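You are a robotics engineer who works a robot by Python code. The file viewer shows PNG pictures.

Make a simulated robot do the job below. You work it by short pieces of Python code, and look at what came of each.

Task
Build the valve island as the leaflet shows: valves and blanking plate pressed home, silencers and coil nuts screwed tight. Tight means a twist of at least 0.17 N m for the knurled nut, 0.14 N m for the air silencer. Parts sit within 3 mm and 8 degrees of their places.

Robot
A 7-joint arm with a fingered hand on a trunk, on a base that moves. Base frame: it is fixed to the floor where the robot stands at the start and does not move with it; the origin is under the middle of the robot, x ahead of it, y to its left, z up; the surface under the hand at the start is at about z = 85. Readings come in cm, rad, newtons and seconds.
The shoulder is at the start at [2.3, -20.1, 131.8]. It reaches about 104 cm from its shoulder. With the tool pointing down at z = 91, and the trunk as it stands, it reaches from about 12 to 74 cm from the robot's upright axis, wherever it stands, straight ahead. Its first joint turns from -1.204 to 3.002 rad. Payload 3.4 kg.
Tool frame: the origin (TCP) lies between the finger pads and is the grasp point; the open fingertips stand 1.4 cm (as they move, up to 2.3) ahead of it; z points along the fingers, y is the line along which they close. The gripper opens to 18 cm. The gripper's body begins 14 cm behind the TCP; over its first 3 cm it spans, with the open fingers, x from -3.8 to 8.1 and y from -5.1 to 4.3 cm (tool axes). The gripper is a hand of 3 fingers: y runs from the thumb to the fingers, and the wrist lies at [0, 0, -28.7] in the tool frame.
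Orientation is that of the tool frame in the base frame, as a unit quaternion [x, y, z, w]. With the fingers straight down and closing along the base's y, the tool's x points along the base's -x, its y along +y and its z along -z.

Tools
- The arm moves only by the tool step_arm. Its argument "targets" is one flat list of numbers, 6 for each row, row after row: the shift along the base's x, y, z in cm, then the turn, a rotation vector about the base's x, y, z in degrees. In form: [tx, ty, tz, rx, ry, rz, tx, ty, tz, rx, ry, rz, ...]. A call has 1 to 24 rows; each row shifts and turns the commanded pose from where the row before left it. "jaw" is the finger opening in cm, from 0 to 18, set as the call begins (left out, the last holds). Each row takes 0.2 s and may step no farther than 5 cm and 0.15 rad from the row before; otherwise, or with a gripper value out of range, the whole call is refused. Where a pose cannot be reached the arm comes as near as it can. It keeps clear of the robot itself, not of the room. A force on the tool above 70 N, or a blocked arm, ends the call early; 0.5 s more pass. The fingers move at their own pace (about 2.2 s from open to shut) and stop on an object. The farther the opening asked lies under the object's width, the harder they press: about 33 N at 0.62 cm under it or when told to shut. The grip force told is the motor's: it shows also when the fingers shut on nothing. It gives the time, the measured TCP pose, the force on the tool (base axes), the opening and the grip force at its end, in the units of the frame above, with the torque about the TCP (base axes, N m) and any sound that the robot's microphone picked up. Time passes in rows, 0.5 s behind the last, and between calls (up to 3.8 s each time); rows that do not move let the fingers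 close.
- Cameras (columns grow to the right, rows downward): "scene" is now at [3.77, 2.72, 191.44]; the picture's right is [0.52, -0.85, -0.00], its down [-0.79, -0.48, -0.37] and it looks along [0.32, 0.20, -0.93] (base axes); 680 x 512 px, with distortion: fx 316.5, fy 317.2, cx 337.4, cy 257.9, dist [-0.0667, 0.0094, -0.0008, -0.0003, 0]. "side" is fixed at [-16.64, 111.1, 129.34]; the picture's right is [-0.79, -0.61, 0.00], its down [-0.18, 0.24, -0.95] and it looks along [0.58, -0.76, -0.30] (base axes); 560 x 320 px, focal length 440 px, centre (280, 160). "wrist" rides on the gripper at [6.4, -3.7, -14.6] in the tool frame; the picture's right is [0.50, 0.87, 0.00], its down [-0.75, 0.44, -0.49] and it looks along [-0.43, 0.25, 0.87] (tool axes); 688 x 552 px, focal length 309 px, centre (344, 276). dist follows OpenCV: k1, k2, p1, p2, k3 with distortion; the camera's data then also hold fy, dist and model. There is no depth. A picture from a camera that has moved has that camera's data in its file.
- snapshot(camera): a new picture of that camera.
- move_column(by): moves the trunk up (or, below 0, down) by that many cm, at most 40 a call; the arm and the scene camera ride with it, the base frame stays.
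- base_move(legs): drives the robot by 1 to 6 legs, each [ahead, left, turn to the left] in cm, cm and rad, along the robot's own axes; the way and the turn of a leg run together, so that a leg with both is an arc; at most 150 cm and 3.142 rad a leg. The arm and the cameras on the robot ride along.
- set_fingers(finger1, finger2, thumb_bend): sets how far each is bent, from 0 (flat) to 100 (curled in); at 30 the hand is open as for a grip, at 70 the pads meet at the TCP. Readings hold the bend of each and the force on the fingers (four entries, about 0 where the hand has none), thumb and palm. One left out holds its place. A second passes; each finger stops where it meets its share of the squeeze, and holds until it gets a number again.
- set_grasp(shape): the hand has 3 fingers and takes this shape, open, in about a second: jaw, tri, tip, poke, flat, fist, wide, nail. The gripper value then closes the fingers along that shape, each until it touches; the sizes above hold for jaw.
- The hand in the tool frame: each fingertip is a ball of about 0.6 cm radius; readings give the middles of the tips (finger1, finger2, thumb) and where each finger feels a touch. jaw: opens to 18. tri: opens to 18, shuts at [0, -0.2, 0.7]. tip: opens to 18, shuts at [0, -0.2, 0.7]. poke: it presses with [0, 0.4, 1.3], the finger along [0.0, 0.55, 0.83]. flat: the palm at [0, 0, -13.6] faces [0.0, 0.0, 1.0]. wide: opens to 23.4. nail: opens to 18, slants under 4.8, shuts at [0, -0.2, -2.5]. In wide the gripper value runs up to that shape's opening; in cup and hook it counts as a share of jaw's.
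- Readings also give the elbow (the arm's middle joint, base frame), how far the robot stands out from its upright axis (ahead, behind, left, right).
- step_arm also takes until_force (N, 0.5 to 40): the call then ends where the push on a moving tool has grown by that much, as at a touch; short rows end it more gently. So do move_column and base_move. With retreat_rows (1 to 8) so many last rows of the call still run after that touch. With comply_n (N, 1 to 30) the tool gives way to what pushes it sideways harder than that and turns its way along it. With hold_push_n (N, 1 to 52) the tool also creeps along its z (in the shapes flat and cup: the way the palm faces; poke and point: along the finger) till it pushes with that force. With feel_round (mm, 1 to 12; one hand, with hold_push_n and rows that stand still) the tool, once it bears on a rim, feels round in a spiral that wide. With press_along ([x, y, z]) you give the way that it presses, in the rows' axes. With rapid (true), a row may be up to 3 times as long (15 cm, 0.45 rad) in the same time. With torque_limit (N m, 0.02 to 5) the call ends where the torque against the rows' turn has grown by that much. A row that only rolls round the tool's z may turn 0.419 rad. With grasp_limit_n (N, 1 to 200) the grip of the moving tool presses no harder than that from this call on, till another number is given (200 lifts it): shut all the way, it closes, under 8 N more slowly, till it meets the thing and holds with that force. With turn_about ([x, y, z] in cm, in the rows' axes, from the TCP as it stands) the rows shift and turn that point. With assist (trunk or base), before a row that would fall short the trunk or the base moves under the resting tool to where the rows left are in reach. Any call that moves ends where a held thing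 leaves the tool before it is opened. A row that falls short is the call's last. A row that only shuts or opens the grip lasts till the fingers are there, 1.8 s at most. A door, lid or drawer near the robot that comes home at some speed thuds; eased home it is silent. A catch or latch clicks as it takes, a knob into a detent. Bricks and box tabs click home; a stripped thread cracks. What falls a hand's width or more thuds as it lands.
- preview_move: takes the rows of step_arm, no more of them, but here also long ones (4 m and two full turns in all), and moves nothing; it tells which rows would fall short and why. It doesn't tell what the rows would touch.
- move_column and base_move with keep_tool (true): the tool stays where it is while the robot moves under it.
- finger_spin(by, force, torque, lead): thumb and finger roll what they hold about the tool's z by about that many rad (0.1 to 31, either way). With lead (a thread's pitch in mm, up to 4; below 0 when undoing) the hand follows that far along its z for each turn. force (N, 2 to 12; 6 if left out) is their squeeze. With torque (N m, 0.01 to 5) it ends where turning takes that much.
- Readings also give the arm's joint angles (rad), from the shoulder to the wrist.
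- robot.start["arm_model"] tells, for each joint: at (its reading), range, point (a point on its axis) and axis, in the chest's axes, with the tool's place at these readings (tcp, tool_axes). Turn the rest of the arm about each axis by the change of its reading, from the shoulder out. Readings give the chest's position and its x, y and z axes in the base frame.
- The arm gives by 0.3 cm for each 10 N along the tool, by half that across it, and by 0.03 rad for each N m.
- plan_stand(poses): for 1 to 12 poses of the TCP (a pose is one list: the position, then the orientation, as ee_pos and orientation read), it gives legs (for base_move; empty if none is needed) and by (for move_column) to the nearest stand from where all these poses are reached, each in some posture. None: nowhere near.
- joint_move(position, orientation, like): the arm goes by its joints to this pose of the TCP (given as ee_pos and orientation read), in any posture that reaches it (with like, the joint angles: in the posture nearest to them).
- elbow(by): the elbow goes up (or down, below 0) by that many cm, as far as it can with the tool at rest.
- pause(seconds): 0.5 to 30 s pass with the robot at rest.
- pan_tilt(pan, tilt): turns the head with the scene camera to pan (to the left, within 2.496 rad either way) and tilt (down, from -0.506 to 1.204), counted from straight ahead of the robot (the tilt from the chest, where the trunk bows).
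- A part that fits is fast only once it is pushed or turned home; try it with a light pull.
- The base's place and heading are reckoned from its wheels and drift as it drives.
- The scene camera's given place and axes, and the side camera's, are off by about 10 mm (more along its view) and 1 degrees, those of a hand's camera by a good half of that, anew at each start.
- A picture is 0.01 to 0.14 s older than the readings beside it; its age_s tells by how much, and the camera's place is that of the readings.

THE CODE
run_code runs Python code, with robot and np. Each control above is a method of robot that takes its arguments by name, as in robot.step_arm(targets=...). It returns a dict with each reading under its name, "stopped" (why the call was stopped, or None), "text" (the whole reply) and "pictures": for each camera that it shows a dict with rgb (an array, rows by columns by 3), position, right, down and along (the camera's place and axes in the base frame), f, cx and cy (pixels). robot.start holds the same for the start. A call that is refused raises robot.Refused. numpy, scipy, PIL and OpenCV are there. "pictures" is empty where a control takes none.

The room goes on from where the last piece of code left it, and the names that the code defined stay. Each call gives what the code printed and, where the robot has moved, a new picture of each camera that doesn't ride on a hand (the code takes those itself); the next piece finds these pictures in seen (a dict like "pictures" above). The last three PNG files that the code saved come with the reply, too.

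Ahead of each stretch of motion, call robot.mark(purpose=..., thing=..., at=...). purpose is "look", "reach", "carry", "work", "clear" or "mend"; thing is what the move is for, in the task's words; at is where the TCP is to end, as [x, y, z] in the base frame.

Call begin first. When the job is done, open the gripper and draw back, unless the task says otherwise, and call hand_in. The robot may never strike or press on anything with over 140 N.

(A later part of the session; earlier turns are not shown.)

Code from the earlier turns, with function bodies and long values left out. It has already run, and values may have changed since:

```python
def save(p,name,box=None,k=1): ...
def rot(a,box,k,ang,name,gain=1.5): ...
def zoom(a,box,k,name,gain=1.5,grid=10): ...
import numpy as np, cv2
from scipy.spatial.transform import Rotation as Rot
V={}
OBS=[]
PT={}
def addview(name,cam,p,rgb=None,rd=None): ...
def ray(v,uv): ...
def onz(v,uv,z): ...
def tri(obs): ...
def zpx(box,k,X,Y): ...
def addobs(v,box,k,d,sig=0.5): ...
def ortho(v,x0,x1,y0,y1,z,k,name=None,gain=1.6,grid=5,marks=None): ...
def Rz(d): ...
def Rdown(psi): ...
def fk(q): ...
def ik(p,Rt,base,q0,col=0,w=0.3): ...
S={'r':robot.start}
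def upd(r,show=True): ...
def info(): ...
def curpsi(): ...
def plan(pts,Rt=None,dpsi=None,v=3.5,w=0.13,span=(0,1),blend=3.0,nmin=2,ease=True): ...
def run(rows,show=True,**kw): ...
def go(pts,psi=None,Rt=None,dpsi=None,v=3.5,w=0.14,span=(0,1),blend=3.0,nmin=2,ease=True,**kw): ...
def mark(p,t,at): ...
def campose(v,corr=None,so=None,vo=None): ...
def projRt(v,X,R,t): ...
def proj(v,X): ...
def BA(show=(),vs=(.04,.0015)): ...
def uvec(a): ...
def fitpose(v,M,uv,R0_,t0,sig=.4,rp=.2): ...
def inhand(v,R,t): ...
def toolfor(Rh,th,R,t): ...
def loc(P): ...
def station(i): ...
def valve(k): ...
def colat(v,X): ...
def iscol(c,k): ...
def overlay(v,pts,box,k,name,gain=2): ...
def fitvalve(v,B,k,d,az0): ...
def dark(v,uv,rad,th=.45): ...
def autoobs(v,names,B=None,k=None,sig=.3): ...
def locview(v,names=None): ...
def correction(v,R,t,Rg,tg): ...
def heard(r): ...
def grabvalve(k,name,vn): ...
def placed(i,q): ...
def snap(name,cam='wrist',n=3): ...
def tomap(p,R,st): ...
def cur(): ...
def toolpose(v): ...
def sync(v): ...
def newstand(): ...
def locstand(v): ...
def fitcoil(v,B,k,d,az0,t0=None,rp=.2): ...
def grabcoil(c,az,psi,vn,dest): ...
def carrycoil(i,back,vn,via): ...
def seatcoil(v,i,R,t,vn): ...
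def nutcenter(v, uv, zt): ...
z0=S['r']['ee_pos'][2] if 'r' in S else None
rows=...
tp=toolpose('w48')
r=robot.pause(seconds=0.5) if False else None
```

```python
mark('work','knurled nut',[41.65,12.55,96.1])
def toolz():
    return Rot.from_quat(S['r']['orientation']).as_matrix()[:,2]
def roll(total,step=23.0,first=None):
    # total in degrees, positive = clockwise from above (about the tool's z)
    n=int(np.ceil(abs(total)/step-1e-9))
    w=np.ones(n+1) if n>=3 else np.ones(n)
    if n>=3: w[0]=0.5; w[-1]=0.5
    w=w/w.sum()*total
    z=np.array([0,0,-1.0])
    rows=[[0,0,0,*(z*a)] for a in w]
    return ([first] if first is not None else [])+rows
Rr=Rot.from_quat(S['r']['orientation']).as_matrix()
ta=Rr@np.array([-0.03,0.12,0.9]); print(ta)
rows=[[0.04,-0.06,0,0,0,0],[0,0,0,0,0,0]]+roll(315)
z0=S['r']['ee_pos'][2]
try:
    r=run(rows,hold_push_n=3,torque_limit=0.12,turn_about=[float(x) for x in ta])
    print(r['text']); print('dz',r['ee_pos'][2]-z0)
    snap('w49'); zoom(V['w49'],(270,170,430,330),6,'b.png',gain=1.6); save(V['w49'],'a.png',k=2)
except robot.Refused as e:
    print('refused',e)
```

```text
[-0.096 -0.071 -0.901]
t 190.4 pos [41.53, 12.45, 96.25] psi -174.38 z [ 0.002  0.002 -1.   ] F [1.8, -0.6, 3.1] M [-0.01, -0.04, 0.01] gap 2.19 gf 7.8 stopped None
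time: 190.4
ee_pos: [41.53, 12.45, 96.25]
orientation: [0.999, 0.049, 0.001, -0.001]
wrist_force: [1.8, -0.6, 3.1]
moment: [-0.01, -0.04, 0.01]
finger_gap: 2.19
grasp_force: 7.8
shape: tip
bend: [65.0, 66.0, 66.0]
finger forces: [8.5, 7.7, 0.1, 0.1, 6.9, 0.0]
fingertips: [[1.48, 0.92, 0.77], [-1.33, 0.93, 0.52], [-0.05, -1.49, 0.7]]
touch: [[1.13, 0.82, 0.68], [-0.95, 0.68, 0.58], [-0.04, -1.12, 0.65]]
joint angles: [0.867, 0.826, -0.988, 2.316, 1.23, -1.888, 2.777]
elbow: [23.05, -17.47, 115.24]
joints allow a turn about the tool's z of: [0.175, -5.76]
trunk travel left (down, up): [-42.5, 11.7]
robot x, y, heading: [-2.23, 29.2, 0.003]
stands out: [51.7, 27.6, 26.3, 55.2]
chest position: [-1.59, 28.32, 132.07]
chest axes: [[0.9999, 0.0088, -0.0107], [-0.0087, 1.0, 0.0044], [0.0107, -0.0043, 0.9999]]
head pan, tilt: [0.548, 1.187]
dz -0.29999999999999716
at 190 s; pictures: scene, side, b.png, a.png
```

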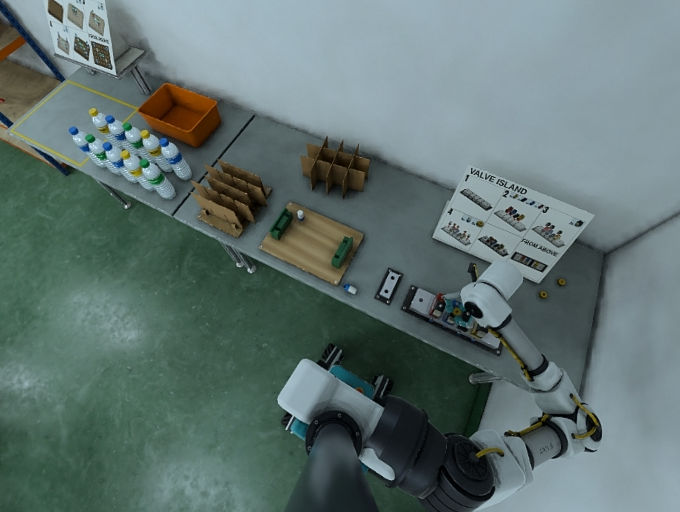

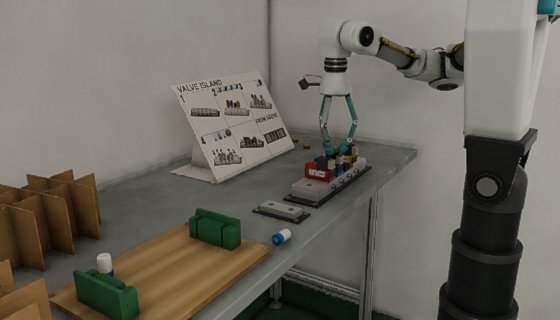

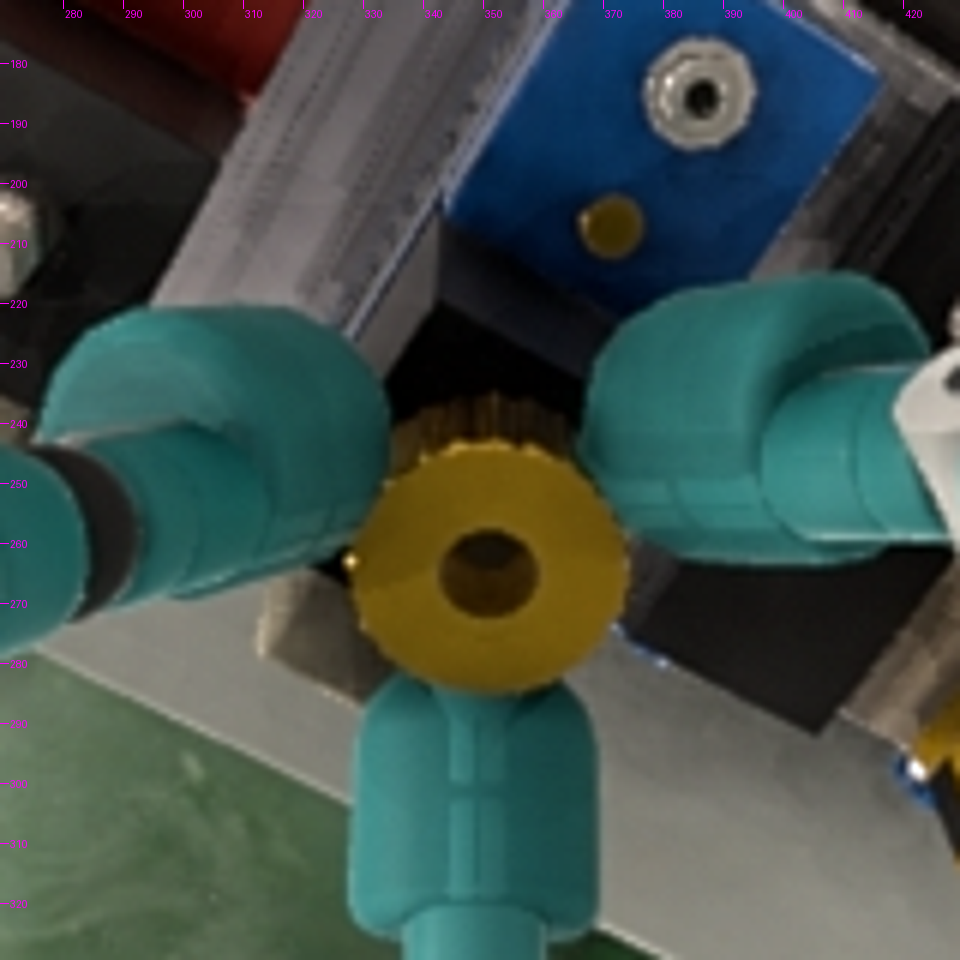

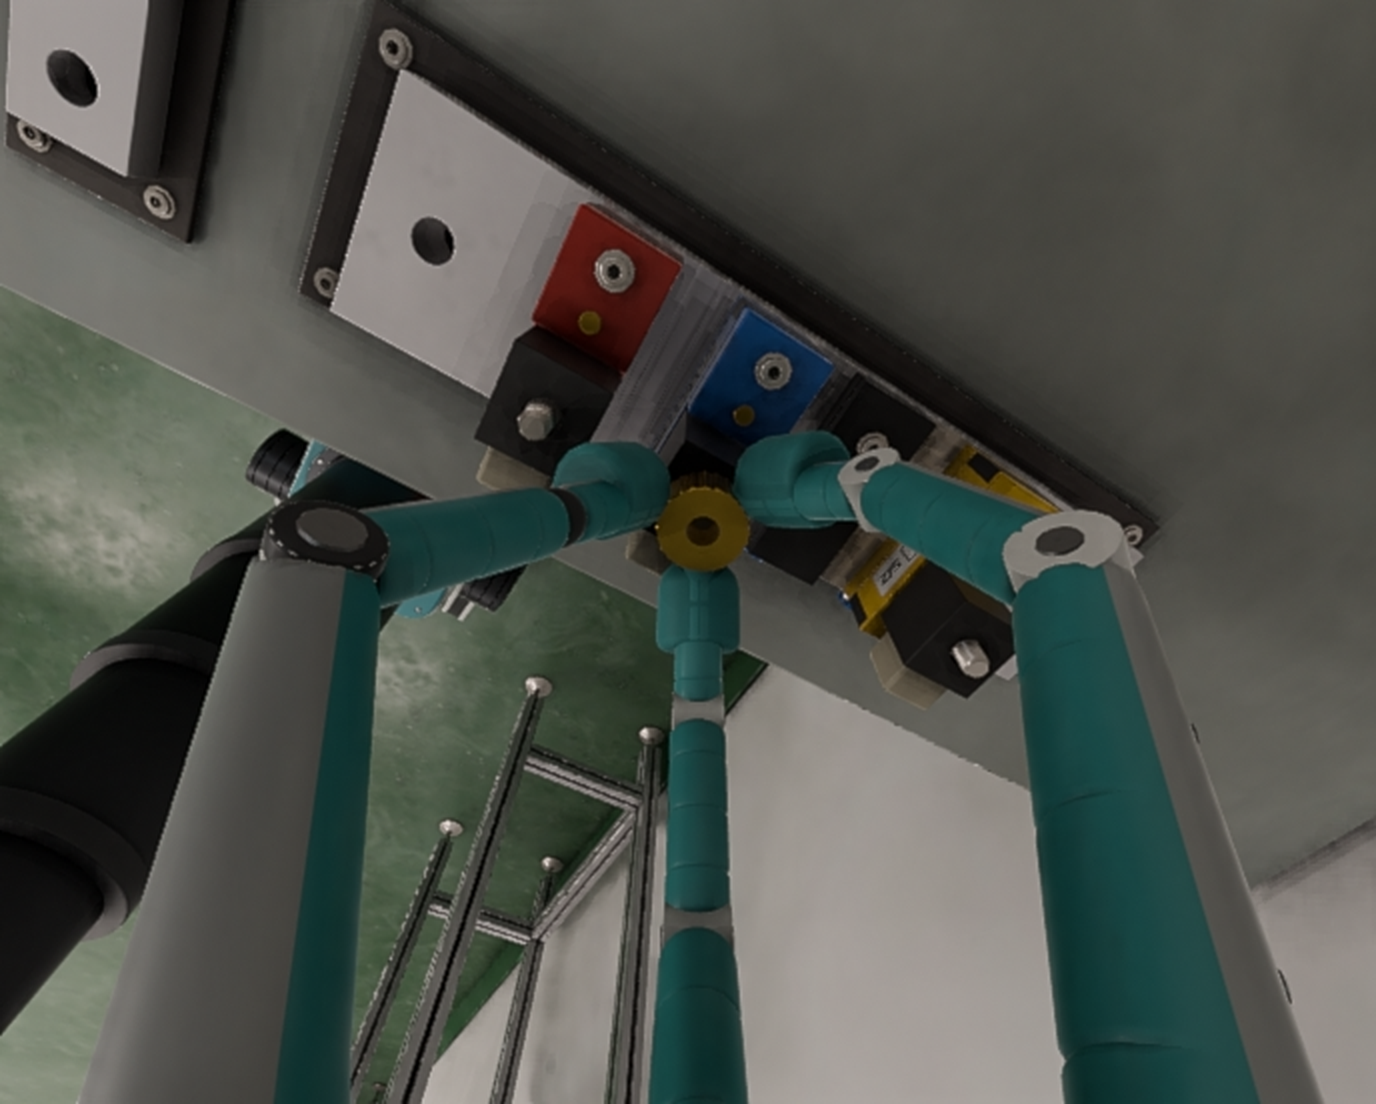

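```python
autoobs('w49',{'Bs':(774,371),'Rs':(614,271),'BL':(394,48),'FL':(324,283),'hL':(433,240),'honear':(72,77),'hs4':(31,133)})
locview('w49')
tp=toolpose('w49'); print(tp)
def nutheight(v,uv,xy):
    # closest point of the pixel ray to the vertical axis at xy
    a=onz(V[v],uv,90.); b=onz(V[v],uv,100.)
    d=(b-a)[:2]; s=((np.array(xy)-a[:2])@d)/(d@d); P=a+s*(b-a)
    return P, np.linalg.norm(P[:2]-xy)
print(nutcenter('w49',zpx((270,170),6,489,574),0.42))
print('w48',nutheight('w48',zpx((270,170),6,486,569),np.array([41.71,12.33])))
print('w49',nutheight('w49',zpx((270,170),6,489,574),np.array([41.71,12.33])))
```

```text
[('Bs', [-0.1, 1.0]), ('Rs', [-0.2, 0.6]), ('BL', [-0.6, -0.1]), ('FL', [0.9, 0.6]), ('hL', [-0.0, 0.7]), ('honear', [0.2, 0.7]), ('hs4', [-0.7, -0.1])]
view off [-0.045 -0.061 -0.016  0.003 -0.003  0.002] [('Bs', 0.3), ('Rs', 0.5), ('BL', 1.3), ('FL', 0.3), ('hL', 0.3), ('honear', 0.4), ('hs4', 0.1)]
(array([41.688, 12.462, 96.197]), array([[ 0.995,  0.095,  0.005],
       [ 0.095, -0.995,  0.004],
       [ 0.005, -0.004, -1.   ]]))
(array([-0.035,  0.186,  0.419]), array([41.673, 12.275, 95.777]))
w48 (array([41.708, 12.312, 96.019]), np.float64(0.018200257912052882))
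w49 (array([41.723, 12.313, 95.901]), np.float64(0.02119409862752393))
at 190 s; pictures: none, as the robot has not moved
```

```python
def rewind(deg,shift=(0,0,0),jaw=3.3):
    rows=[[0,0,0,0,0,0],[*shift,0,0,0]]+roll(-deg)
    return run(rows,jaw=jaw)
def stroke(deg,tl=0.10,push=2,grip=8,still=3,**kw):
    rows=[[0,0,0,0,0,0]]*still+roll(deg)
    return run(rows,jaw=0,grasp_limit_n=grip,hold_push_n=push,torque_limit=tl,**kw)
r=rewind(310,shift=(0.05,-0.14,0.05)); info()
snap('w50'); zoom(V['w50'],(270,170,430,330),6,'a.png',gain=1.6)
```

```text
t 195.2 pos [41.58, 12.41, 96.24] psi 135.59 z [ 0.003  0.001 -1.   ] F [-0.8, -0.7, -0.3] M [0.01, 0.03, -0.01] gap 3.45 gf 0.1 stopped None
q [1.232, 0.932, -1.395, 2.323, 1.346, -1.637, -2.567] elbow [24.82, -19.96, 123.7] base [-2.23, 29.2, 0.003] out [53.3, 27.6, 26.3, 56.9] trunk [-42.5, 11.7]
tips [[1.94, 1.12, 0.7], [-1.97, 1.15, 0.8], [-0.06, -2.15, 0.7]] ff [0.0, 0.0, 0.1, 0.1, 0.1, 0.1] bend [63.0, 63.0, 62.0]
at 195 s; pictures: scene, side, a.png
```

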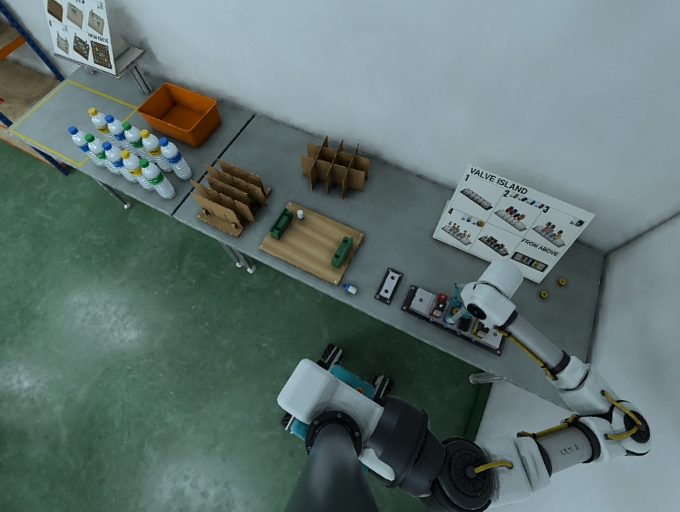

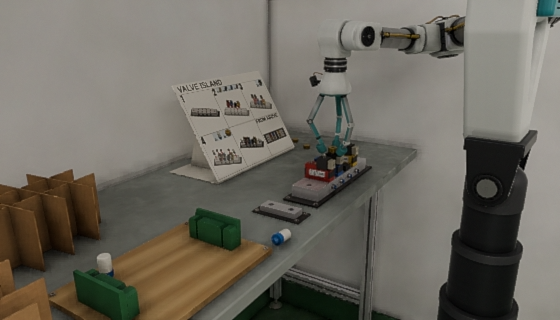

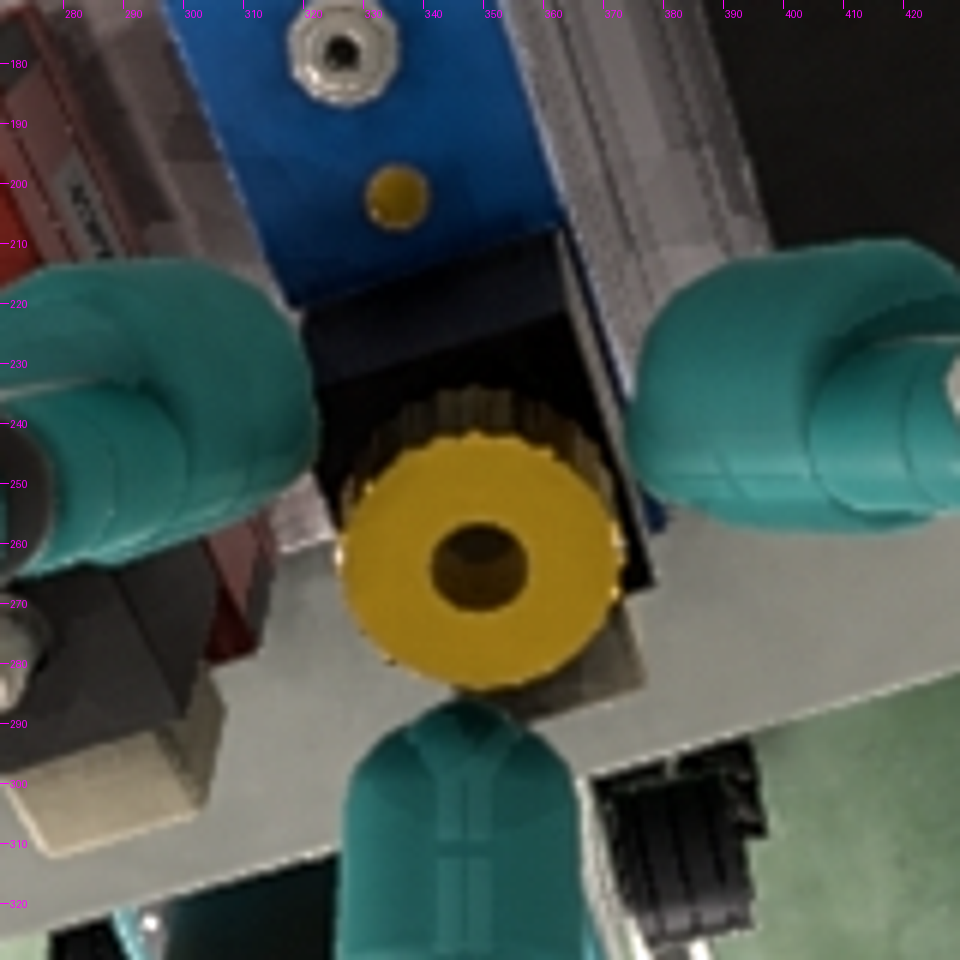

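```python
z0=S['r']['ee_pos'][2]
r=stroke(300); info(); heard(r); print('dz',r['ee_pos'][2]-z0)
snap('w51'); zoom(V['w51'],(270,170,430,330),6,'b.png',gain=1.6); save(V['w51'],'a.png',k=2)
```

```text
t 201.2 pos [41.59, 12.48, 96.15] psi -164.37 z [-0.003  0.004 -1.   ] F [-1.3, 0.6, 3.0] M [-0.02, 0.01, 0.02] gap 2.03 gf 7.5 stopped None
q [0.867, 0.827, -0.984, 2.314, 1.236, -1.888, 2.599] elbow [23.13, -17.55, 114.77] base [-2.23, 29.21, 0.003] out [50.9, 27.6, 26.3, 55.2] trunk [-42.5, 11.7]
tips [[1.51, 0.99, 0.78], [-1.34, 0.9, 0.76], [-0.04, -1.43, 0.71]] ff [5.7, 6.1, 0.0, 0.0, 6.0, 0.1] bend [65.0, 66.0, 66.0]
dz -0.0899999999999892
at 201 s; pictures: scene, side, b.png, a.png
```

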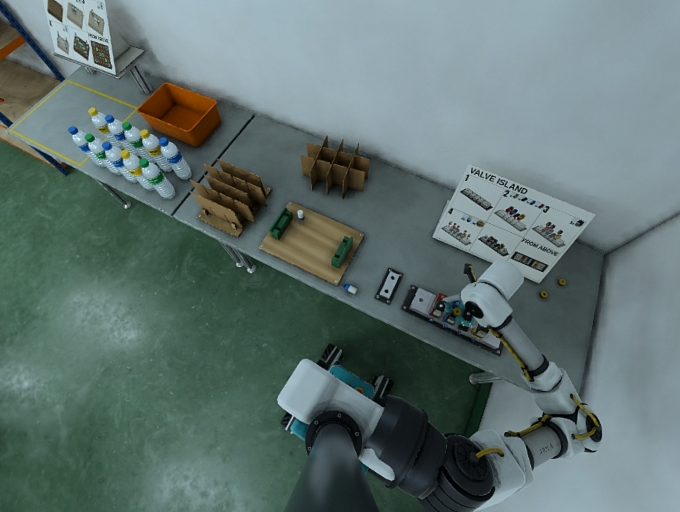

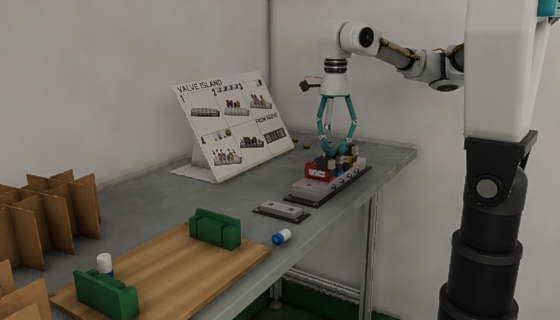

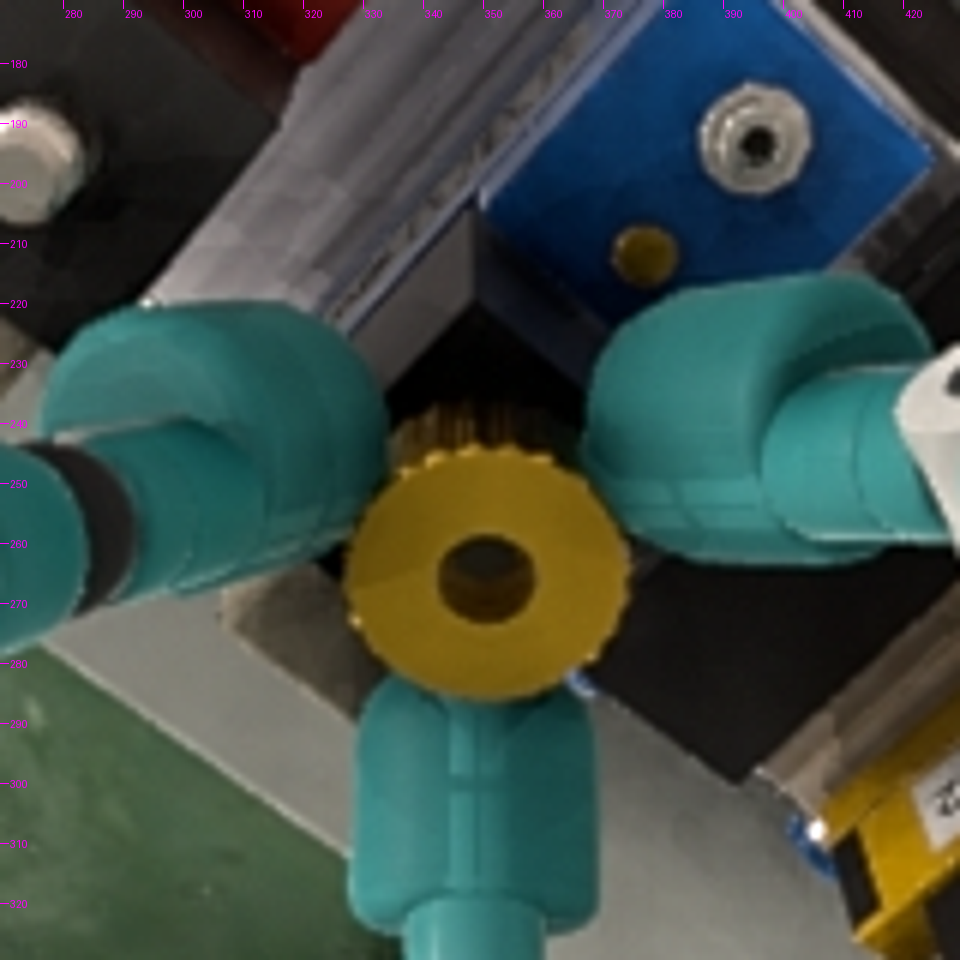

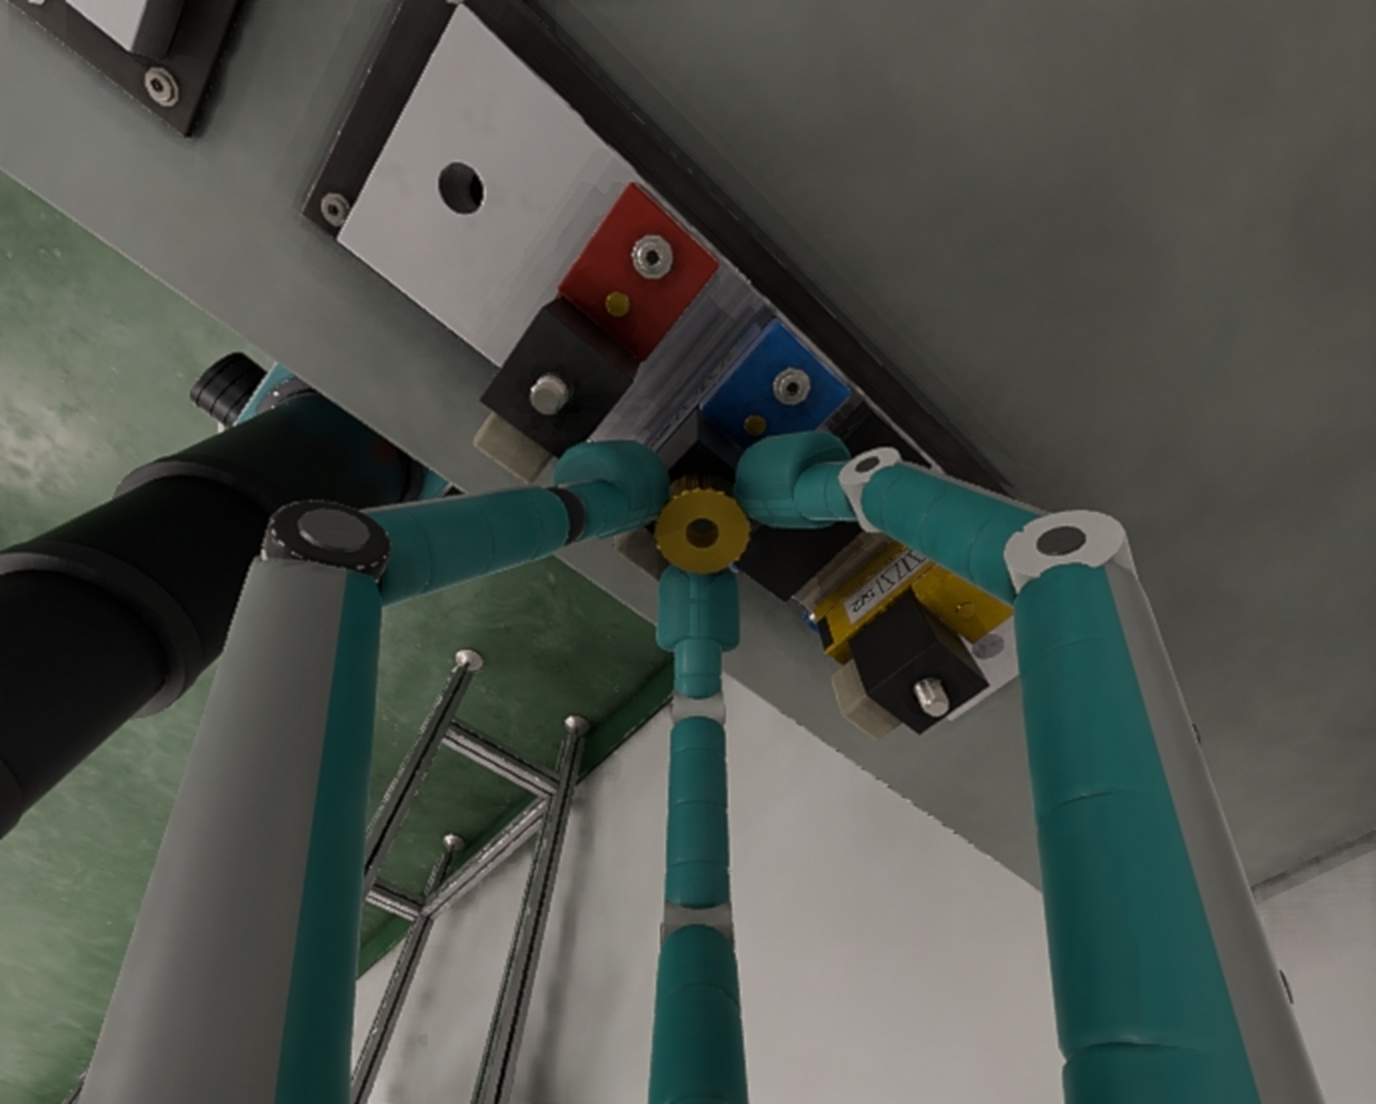

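```python
autoobs('w51',{'Bs':(792,387),'Rs':(652,257),'FL':(334,209),'hL':(461,187),'hR':(988,645)})
addobs('w51',(0,0),2,{'Rst':(546,397),'Yst':(936,703)},sig=1.0)
locview('w51'); print(toolpose('w51'))
print('w51',nutheight('w51',zpx((270,170),6,486,579),np.array([41.71,12.33])))
zoom(V['w48'],(460,150,580,260),8,'a.png',gain=2.5)
zoom(V['w51'],(225,135,335,250),8,'b.png',gain=2.5)
zoom(V['w51'],(405,280,515,380),8,'c.png',gain=2.5)
```

```text
[('Bs', [0.3, 0.9]), ('Rs', [0.2, 0.3]), ('FL', [-0.4, 0.6]), ('hL', [0.0, 0.8]), ('hR', [-13.8, -2.6])]
view off [-0.082  0.24   0.229 -0.007 -0.003  0.002] [('Bs', 2.2), ('Rs', 0.5), ('FL', 0.6), ('hL', 0.3), ('hR', 10.7), ('Rst', 1.6), ('Yst', 2.3)]
(array([41.698, 12.438, 96.289]), array([[ 0.964,  0.268,  0.004],
       [ 0.268, -0.964, -0.005],
       [ 0.002,  0.006, -1.   ]]))
w51 (array([41.731, 12.311, 96.069]), np.float64(0.0282373962035955))
at 201 s; pictures: a.png, b.png, c.png
```

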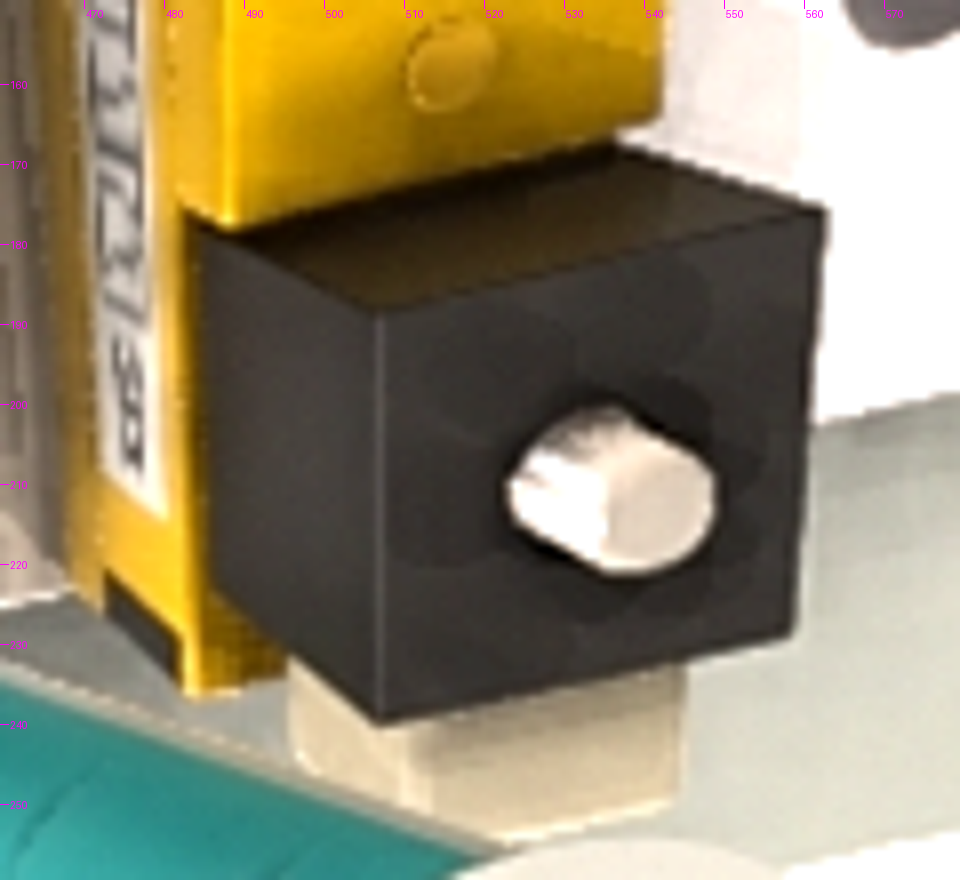

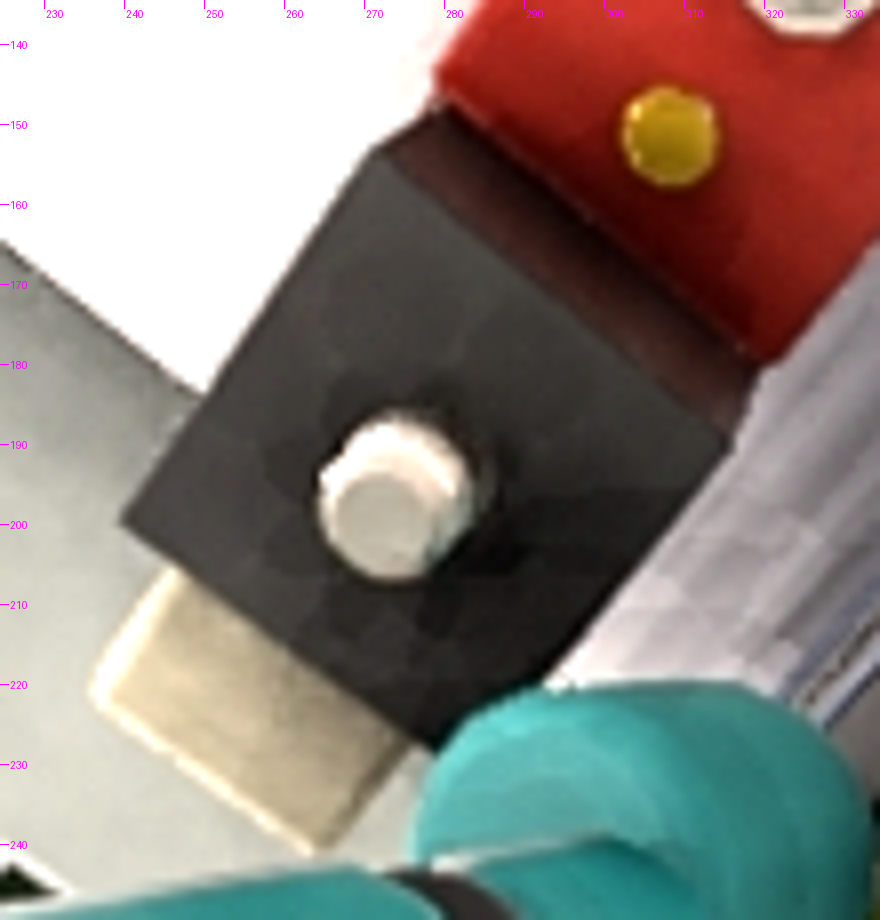

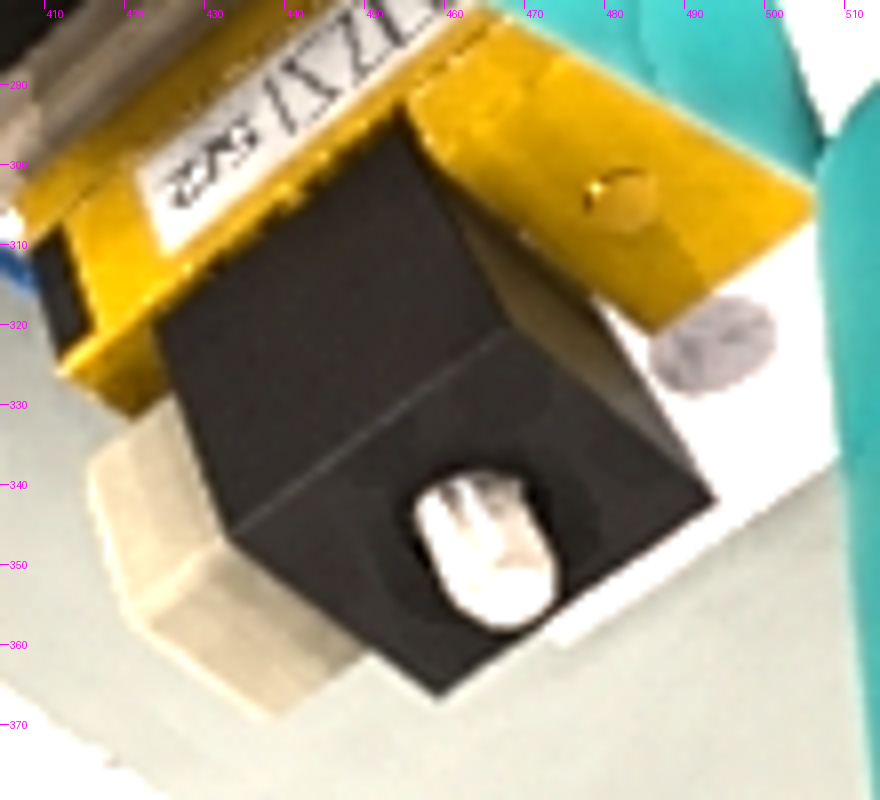

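```python
print(OBS[-1])
OBS[:]=[o for o in OBS if not (o[0]=='w51' and o[1] in('hR','Rst','Yst'))]
addobs('w51',(405,280),8,{'hR':(712,345),'Yst':(509,590)},sig=0.5)
addobs('w51',(225,135),8,{'Rst':(383,512)},sig=0.5)
locview('w51'); print(toolpose('w51'))
print('w51',nutheight('w51',zpx((270,170),6,486,579),np.array([41.71,12.33])))
def diagc(a,b,c,d):
    h=lambda p:np.array([p[0],p[1],1.])
    x=np.cross(np.cross(h(a),h(c)),np.cross(h(b),h(d))); return x[:2]/x[2]
c=diagc((380,312),(826,210),(793,635),(383,727))
print('coil top w48',nutheight('w48',zpx((460,150),8,*c),PT['Yst'][:2]), 'stem top',nutheight('w48',zpx((460,150),8,660,510),PT['Yst'][:2]))
c=diagc((511,326),(718,498),(439,699),(230,541))
print('coil top w51',nutheight('w51',zpx((405,280),8,*c),PT['Yst'][:2]), 'stem top',nutheight('w51',zpx((405,280),8,509,590),PT['Yst'][:2]))
for q in [(380,312),(826,210),(793,635),(383,727)]: print(onz(V['w48'],zpx((460,150),8,*q),94.35))
```

```text
('w51', 'Yst', array([467.5, 351. ]), 1.0)
view off [-0.077  0.055 -0.028  0.002 -0.    -0.   ] [('Bs', 1.0), ('Rs', 0.3), ('FL', 0.2), ('hL', 0.2), ('hR', 0.1), ('Yst', 0.4), ('Rst', 1.0)]
(array([41.657, 12.405, 95.994]), array([[ 0.964,  0.266,  0.001],
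       [ 0.266, -0.964,  0.004],
       [ 0.002, -0.004, -1.   ]]))
w51 (array([41.726, 12.315, 95.877]), np.float64(0.022323231031907018))
coil top w48 (array([42.584,  2.336, 94.413]), np.float64(0.04988871611342572)) stem top (array([42.608,  2.319, 95.156]), np.float64(0.079946482749997))
coil top w51 (array([42.551,  2.362, 94.365]), np.float64(0.008159104730918678)) stem top (array([42.558,  2.36 , 95.197]), np.float64(0.016074014900259698))
[43.92   3.797 94.35 ]
[44.122  1.091 94.35 ]
[41.221  0.83  94.35 ]
[40.971  3.529 94.35 ]
at 201 s; pictures: none, as the robot has not moved
```

```python
r=rewind(290,shift=(0.02,-0.05,0.3)); info()
snap('w52'); zoom(V['w52'],(270,170,430,330),6,'a.png',gain=1.6)
t0=r['time']
r=robot.finger_spin(by=12.0,force=6,torque=0.12,lead=1.0); upd(r); print(r['text']); print('dt',r['time']-t0)
snap('w53'); zoom(V['w53'],(270,170,430,330),6,'b.png',gain=1.6); save(V['w53'],'c.png',k=2)
```

```text
t 205.9 pos [41.64, 12.33, 96.24] psi 125.74 z [-0.004 -0.003 -1.   ] F [-0.5, -1.5, -0.3] M [0.0, 0.01, 0.01] gap 3.24 gf 0.0 stopped None
q [1.241, 0.935, -1.408, 2.32, 1.347, -1.63, -2.395] elbow [24.62, -20.01, 123.96] base [-2.23, 29.2, 0.003] out [52.8, 27.6, 26.3, 57.0] trunk [-42.4, 11.8]
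tips [[1.98, 1.23, 0.71], [-2.0, 1.04, 0.64], [0.0, -2.3, 0.75]] ff [0.0, 0.0, 0.1, 0.0, 0.0, 0.1] bend [63.0, 63.0, 63.0]
t 261.9 pos [41.65, 12.37, 96.12] psi -57.64 z [-0.012 -0.    -1.   ] F [-0.3, -0.6, 0.3] M [0.02, 0.01, -0.03] gap 3.03 gf 0.1 stopped None
time: 261.9
ee_pos: [41.65, 12.37, 96.12]
orientation: [0.482, 0.876, -0.003, -0.005]
wrist_force: [-0.3, -0.6, 0.3]
mean force: [0.23, 0.18, -0.56]
moment: [0.02, 0.01, -0.03]
finger_gap: 3.03
grasp_force: 0.1
shape: tip
bend: [63.0, 63.0, 63.0]
finger forces: [0.1, 0.0, 0.0, 0.1, 0.0, 0.0]
fingertips: [[1.89, 1.09, 0.73], [-1.92, 1.14, 0.71], [-0.04, -2.24, 0.87]]
joint angles: [0.878, 0.829, -0.997, 2.304, 1.241, -1.883, 0.735]
elbow: [23.06, -17.35, 115.14]
trunk travel left (down, up): [-42.6, 11.7]
robot x, y, heading: [-2.23, 29.2, 0.003]
stands out: [50.3, 27.6, 26.3, 55.2]
chest position: [-1.47, 28.46, 131.92]
chest axes: [[0.9999, 0.0088, -0.0109], [-0.0087, 1.0, 0.0042], [0.0109, -0.0041, 0.9999]]
head pan, tilt: [0.548, 1.187]
fingers rolled: 12.008
strokes: 7
dt 55.99999999999997
at 262 s; pictures: scene, side, a.png, b.png, c.png
```

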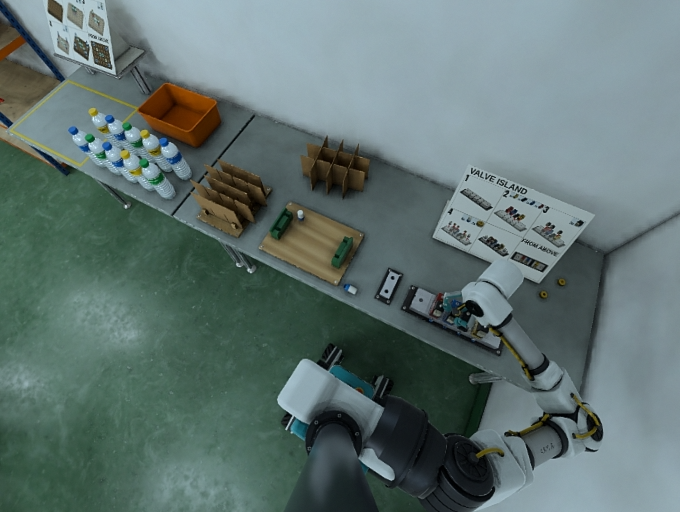

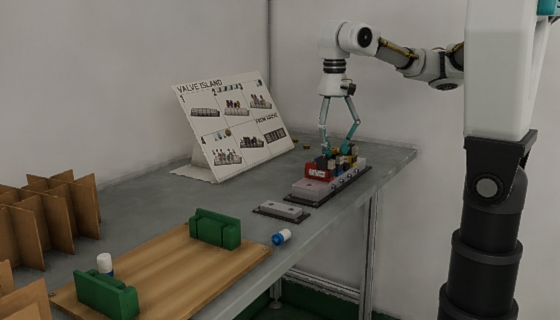

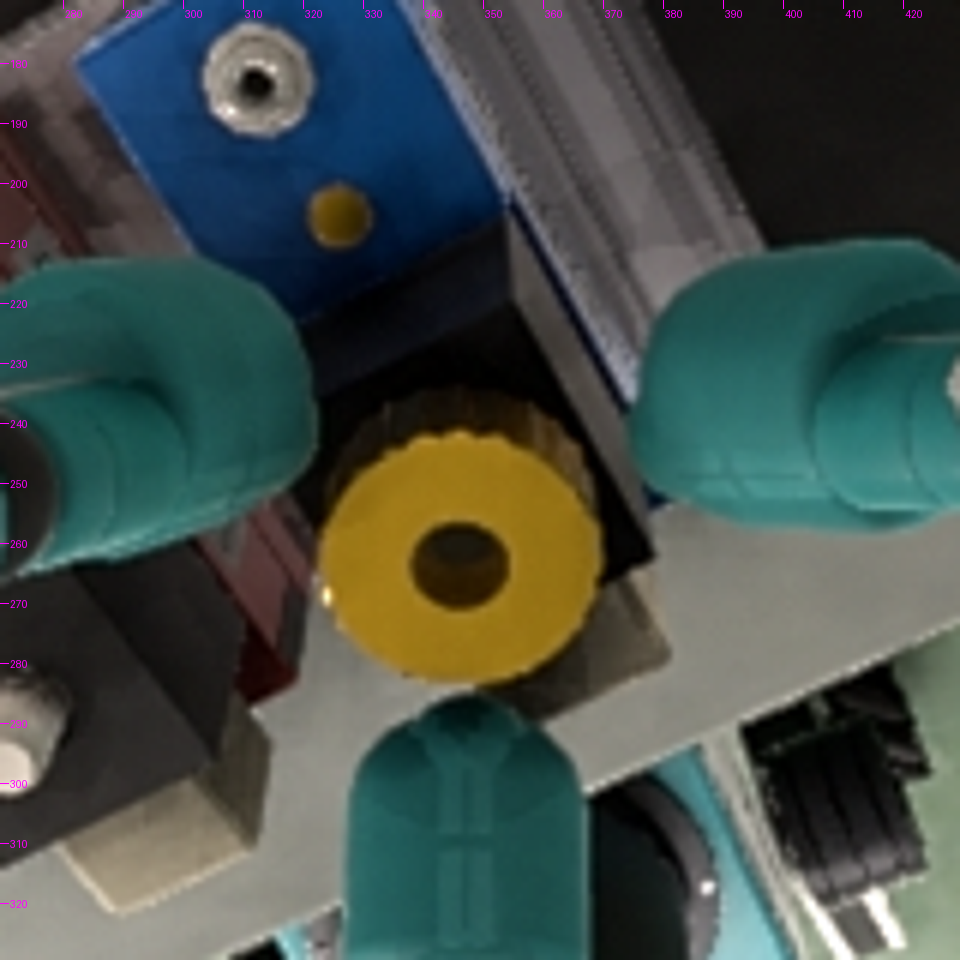

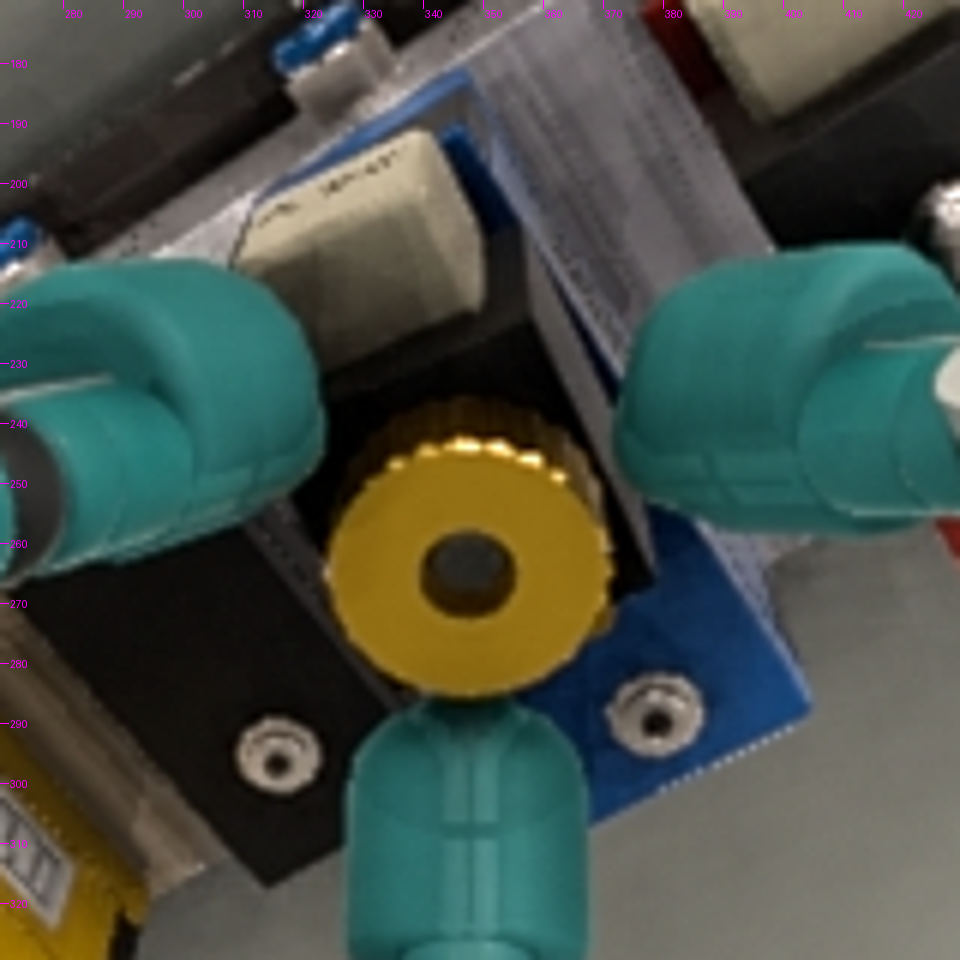

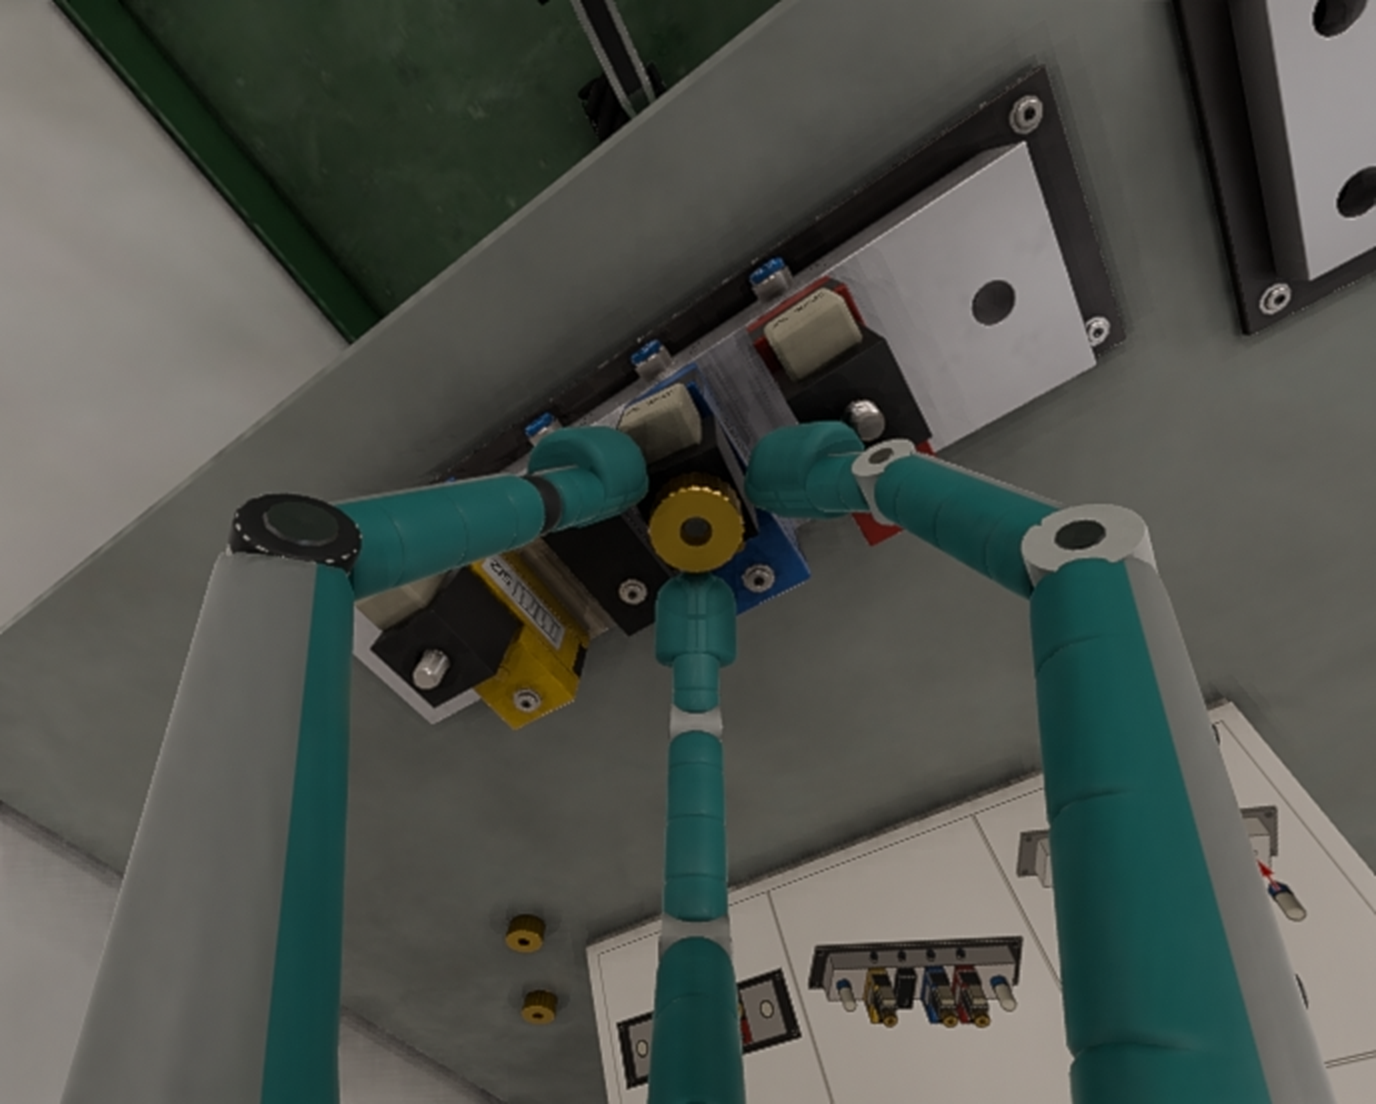

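```python
autoobs('w53',{'Bs':(759,578),'Ks':(632,592),'Ys':(527,700),'FL':(1028,114),'hL':(993,302),'hs1':(1274,298),'nut2':(524,941),'nut3':(538,1012)})
addobs('w53',(0,0),2,{'Yst':(425,678)},sig=0.8)
locview('w53'); tp=toolpose('w53'); print(tp)
print('w53',nutheight('w53',zpx((270,170),6,468,575),np.array([41.71,12.33])))
for z in (0.3,0.4,0.5,0.6): print(nutcenter('w53',zpx((270,170),6,468,575),z))
zoom(V['w53'],(322,240,374,292),18,'a.png',gain=2.5)
zoom(V['w52'],(322,240,374,292),18,'b.png',gain=2.5)
```

```text
[('Bs', [-0.0, 1.5]), ('Ks', [0.3, 1.5]), ('Ys', [-0.5, 2.2]), ('FL', [0.7, -0.0]), ('hL', [0.3, 0.3]), ('hs1', [2.9, 0.7]), ('nut2', [-0.2, 0.6]), ('nut3', [-0.0, 1.9])]
view off [-0.152 -0.019  0.007  0.001  0.001  0.001] [('Bs', 0.7), ('Ks', 0.2), ('Ys', 0.3), ('FL', 0.2), ('hL', 0.3), ('hs1', 0.2), ('nut2', 0.1), ('nut3', 0.0), ('Yst', 1.1)]
(array([41.641, 12.372, 95.931]), array([[-0.53 ,  0.848, -0.011],
       [ 0.848,  0.53 ,  0.005],
       [ 0.01 , -0.007, -1.   ]]))
w53 (array([41.693, 12.297, 95.605]), np.float64(0.03736045476702916))
(array([-0.083, -0.001,  0.299]), array([41.681, 12.303, 95.631]))
(array([-0.127,  0.025,  0.399]), array([41.725, 12.28 , 95.531]))
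(array([-0.171,  0.051,  0.498]), array([41.77 , 12.257, 95.431]))
(array([-0.215,  0.077,  0.597]), array([41.814, 12.234, 95.331]))
at 262 s; pictures: a.png, b.png
```

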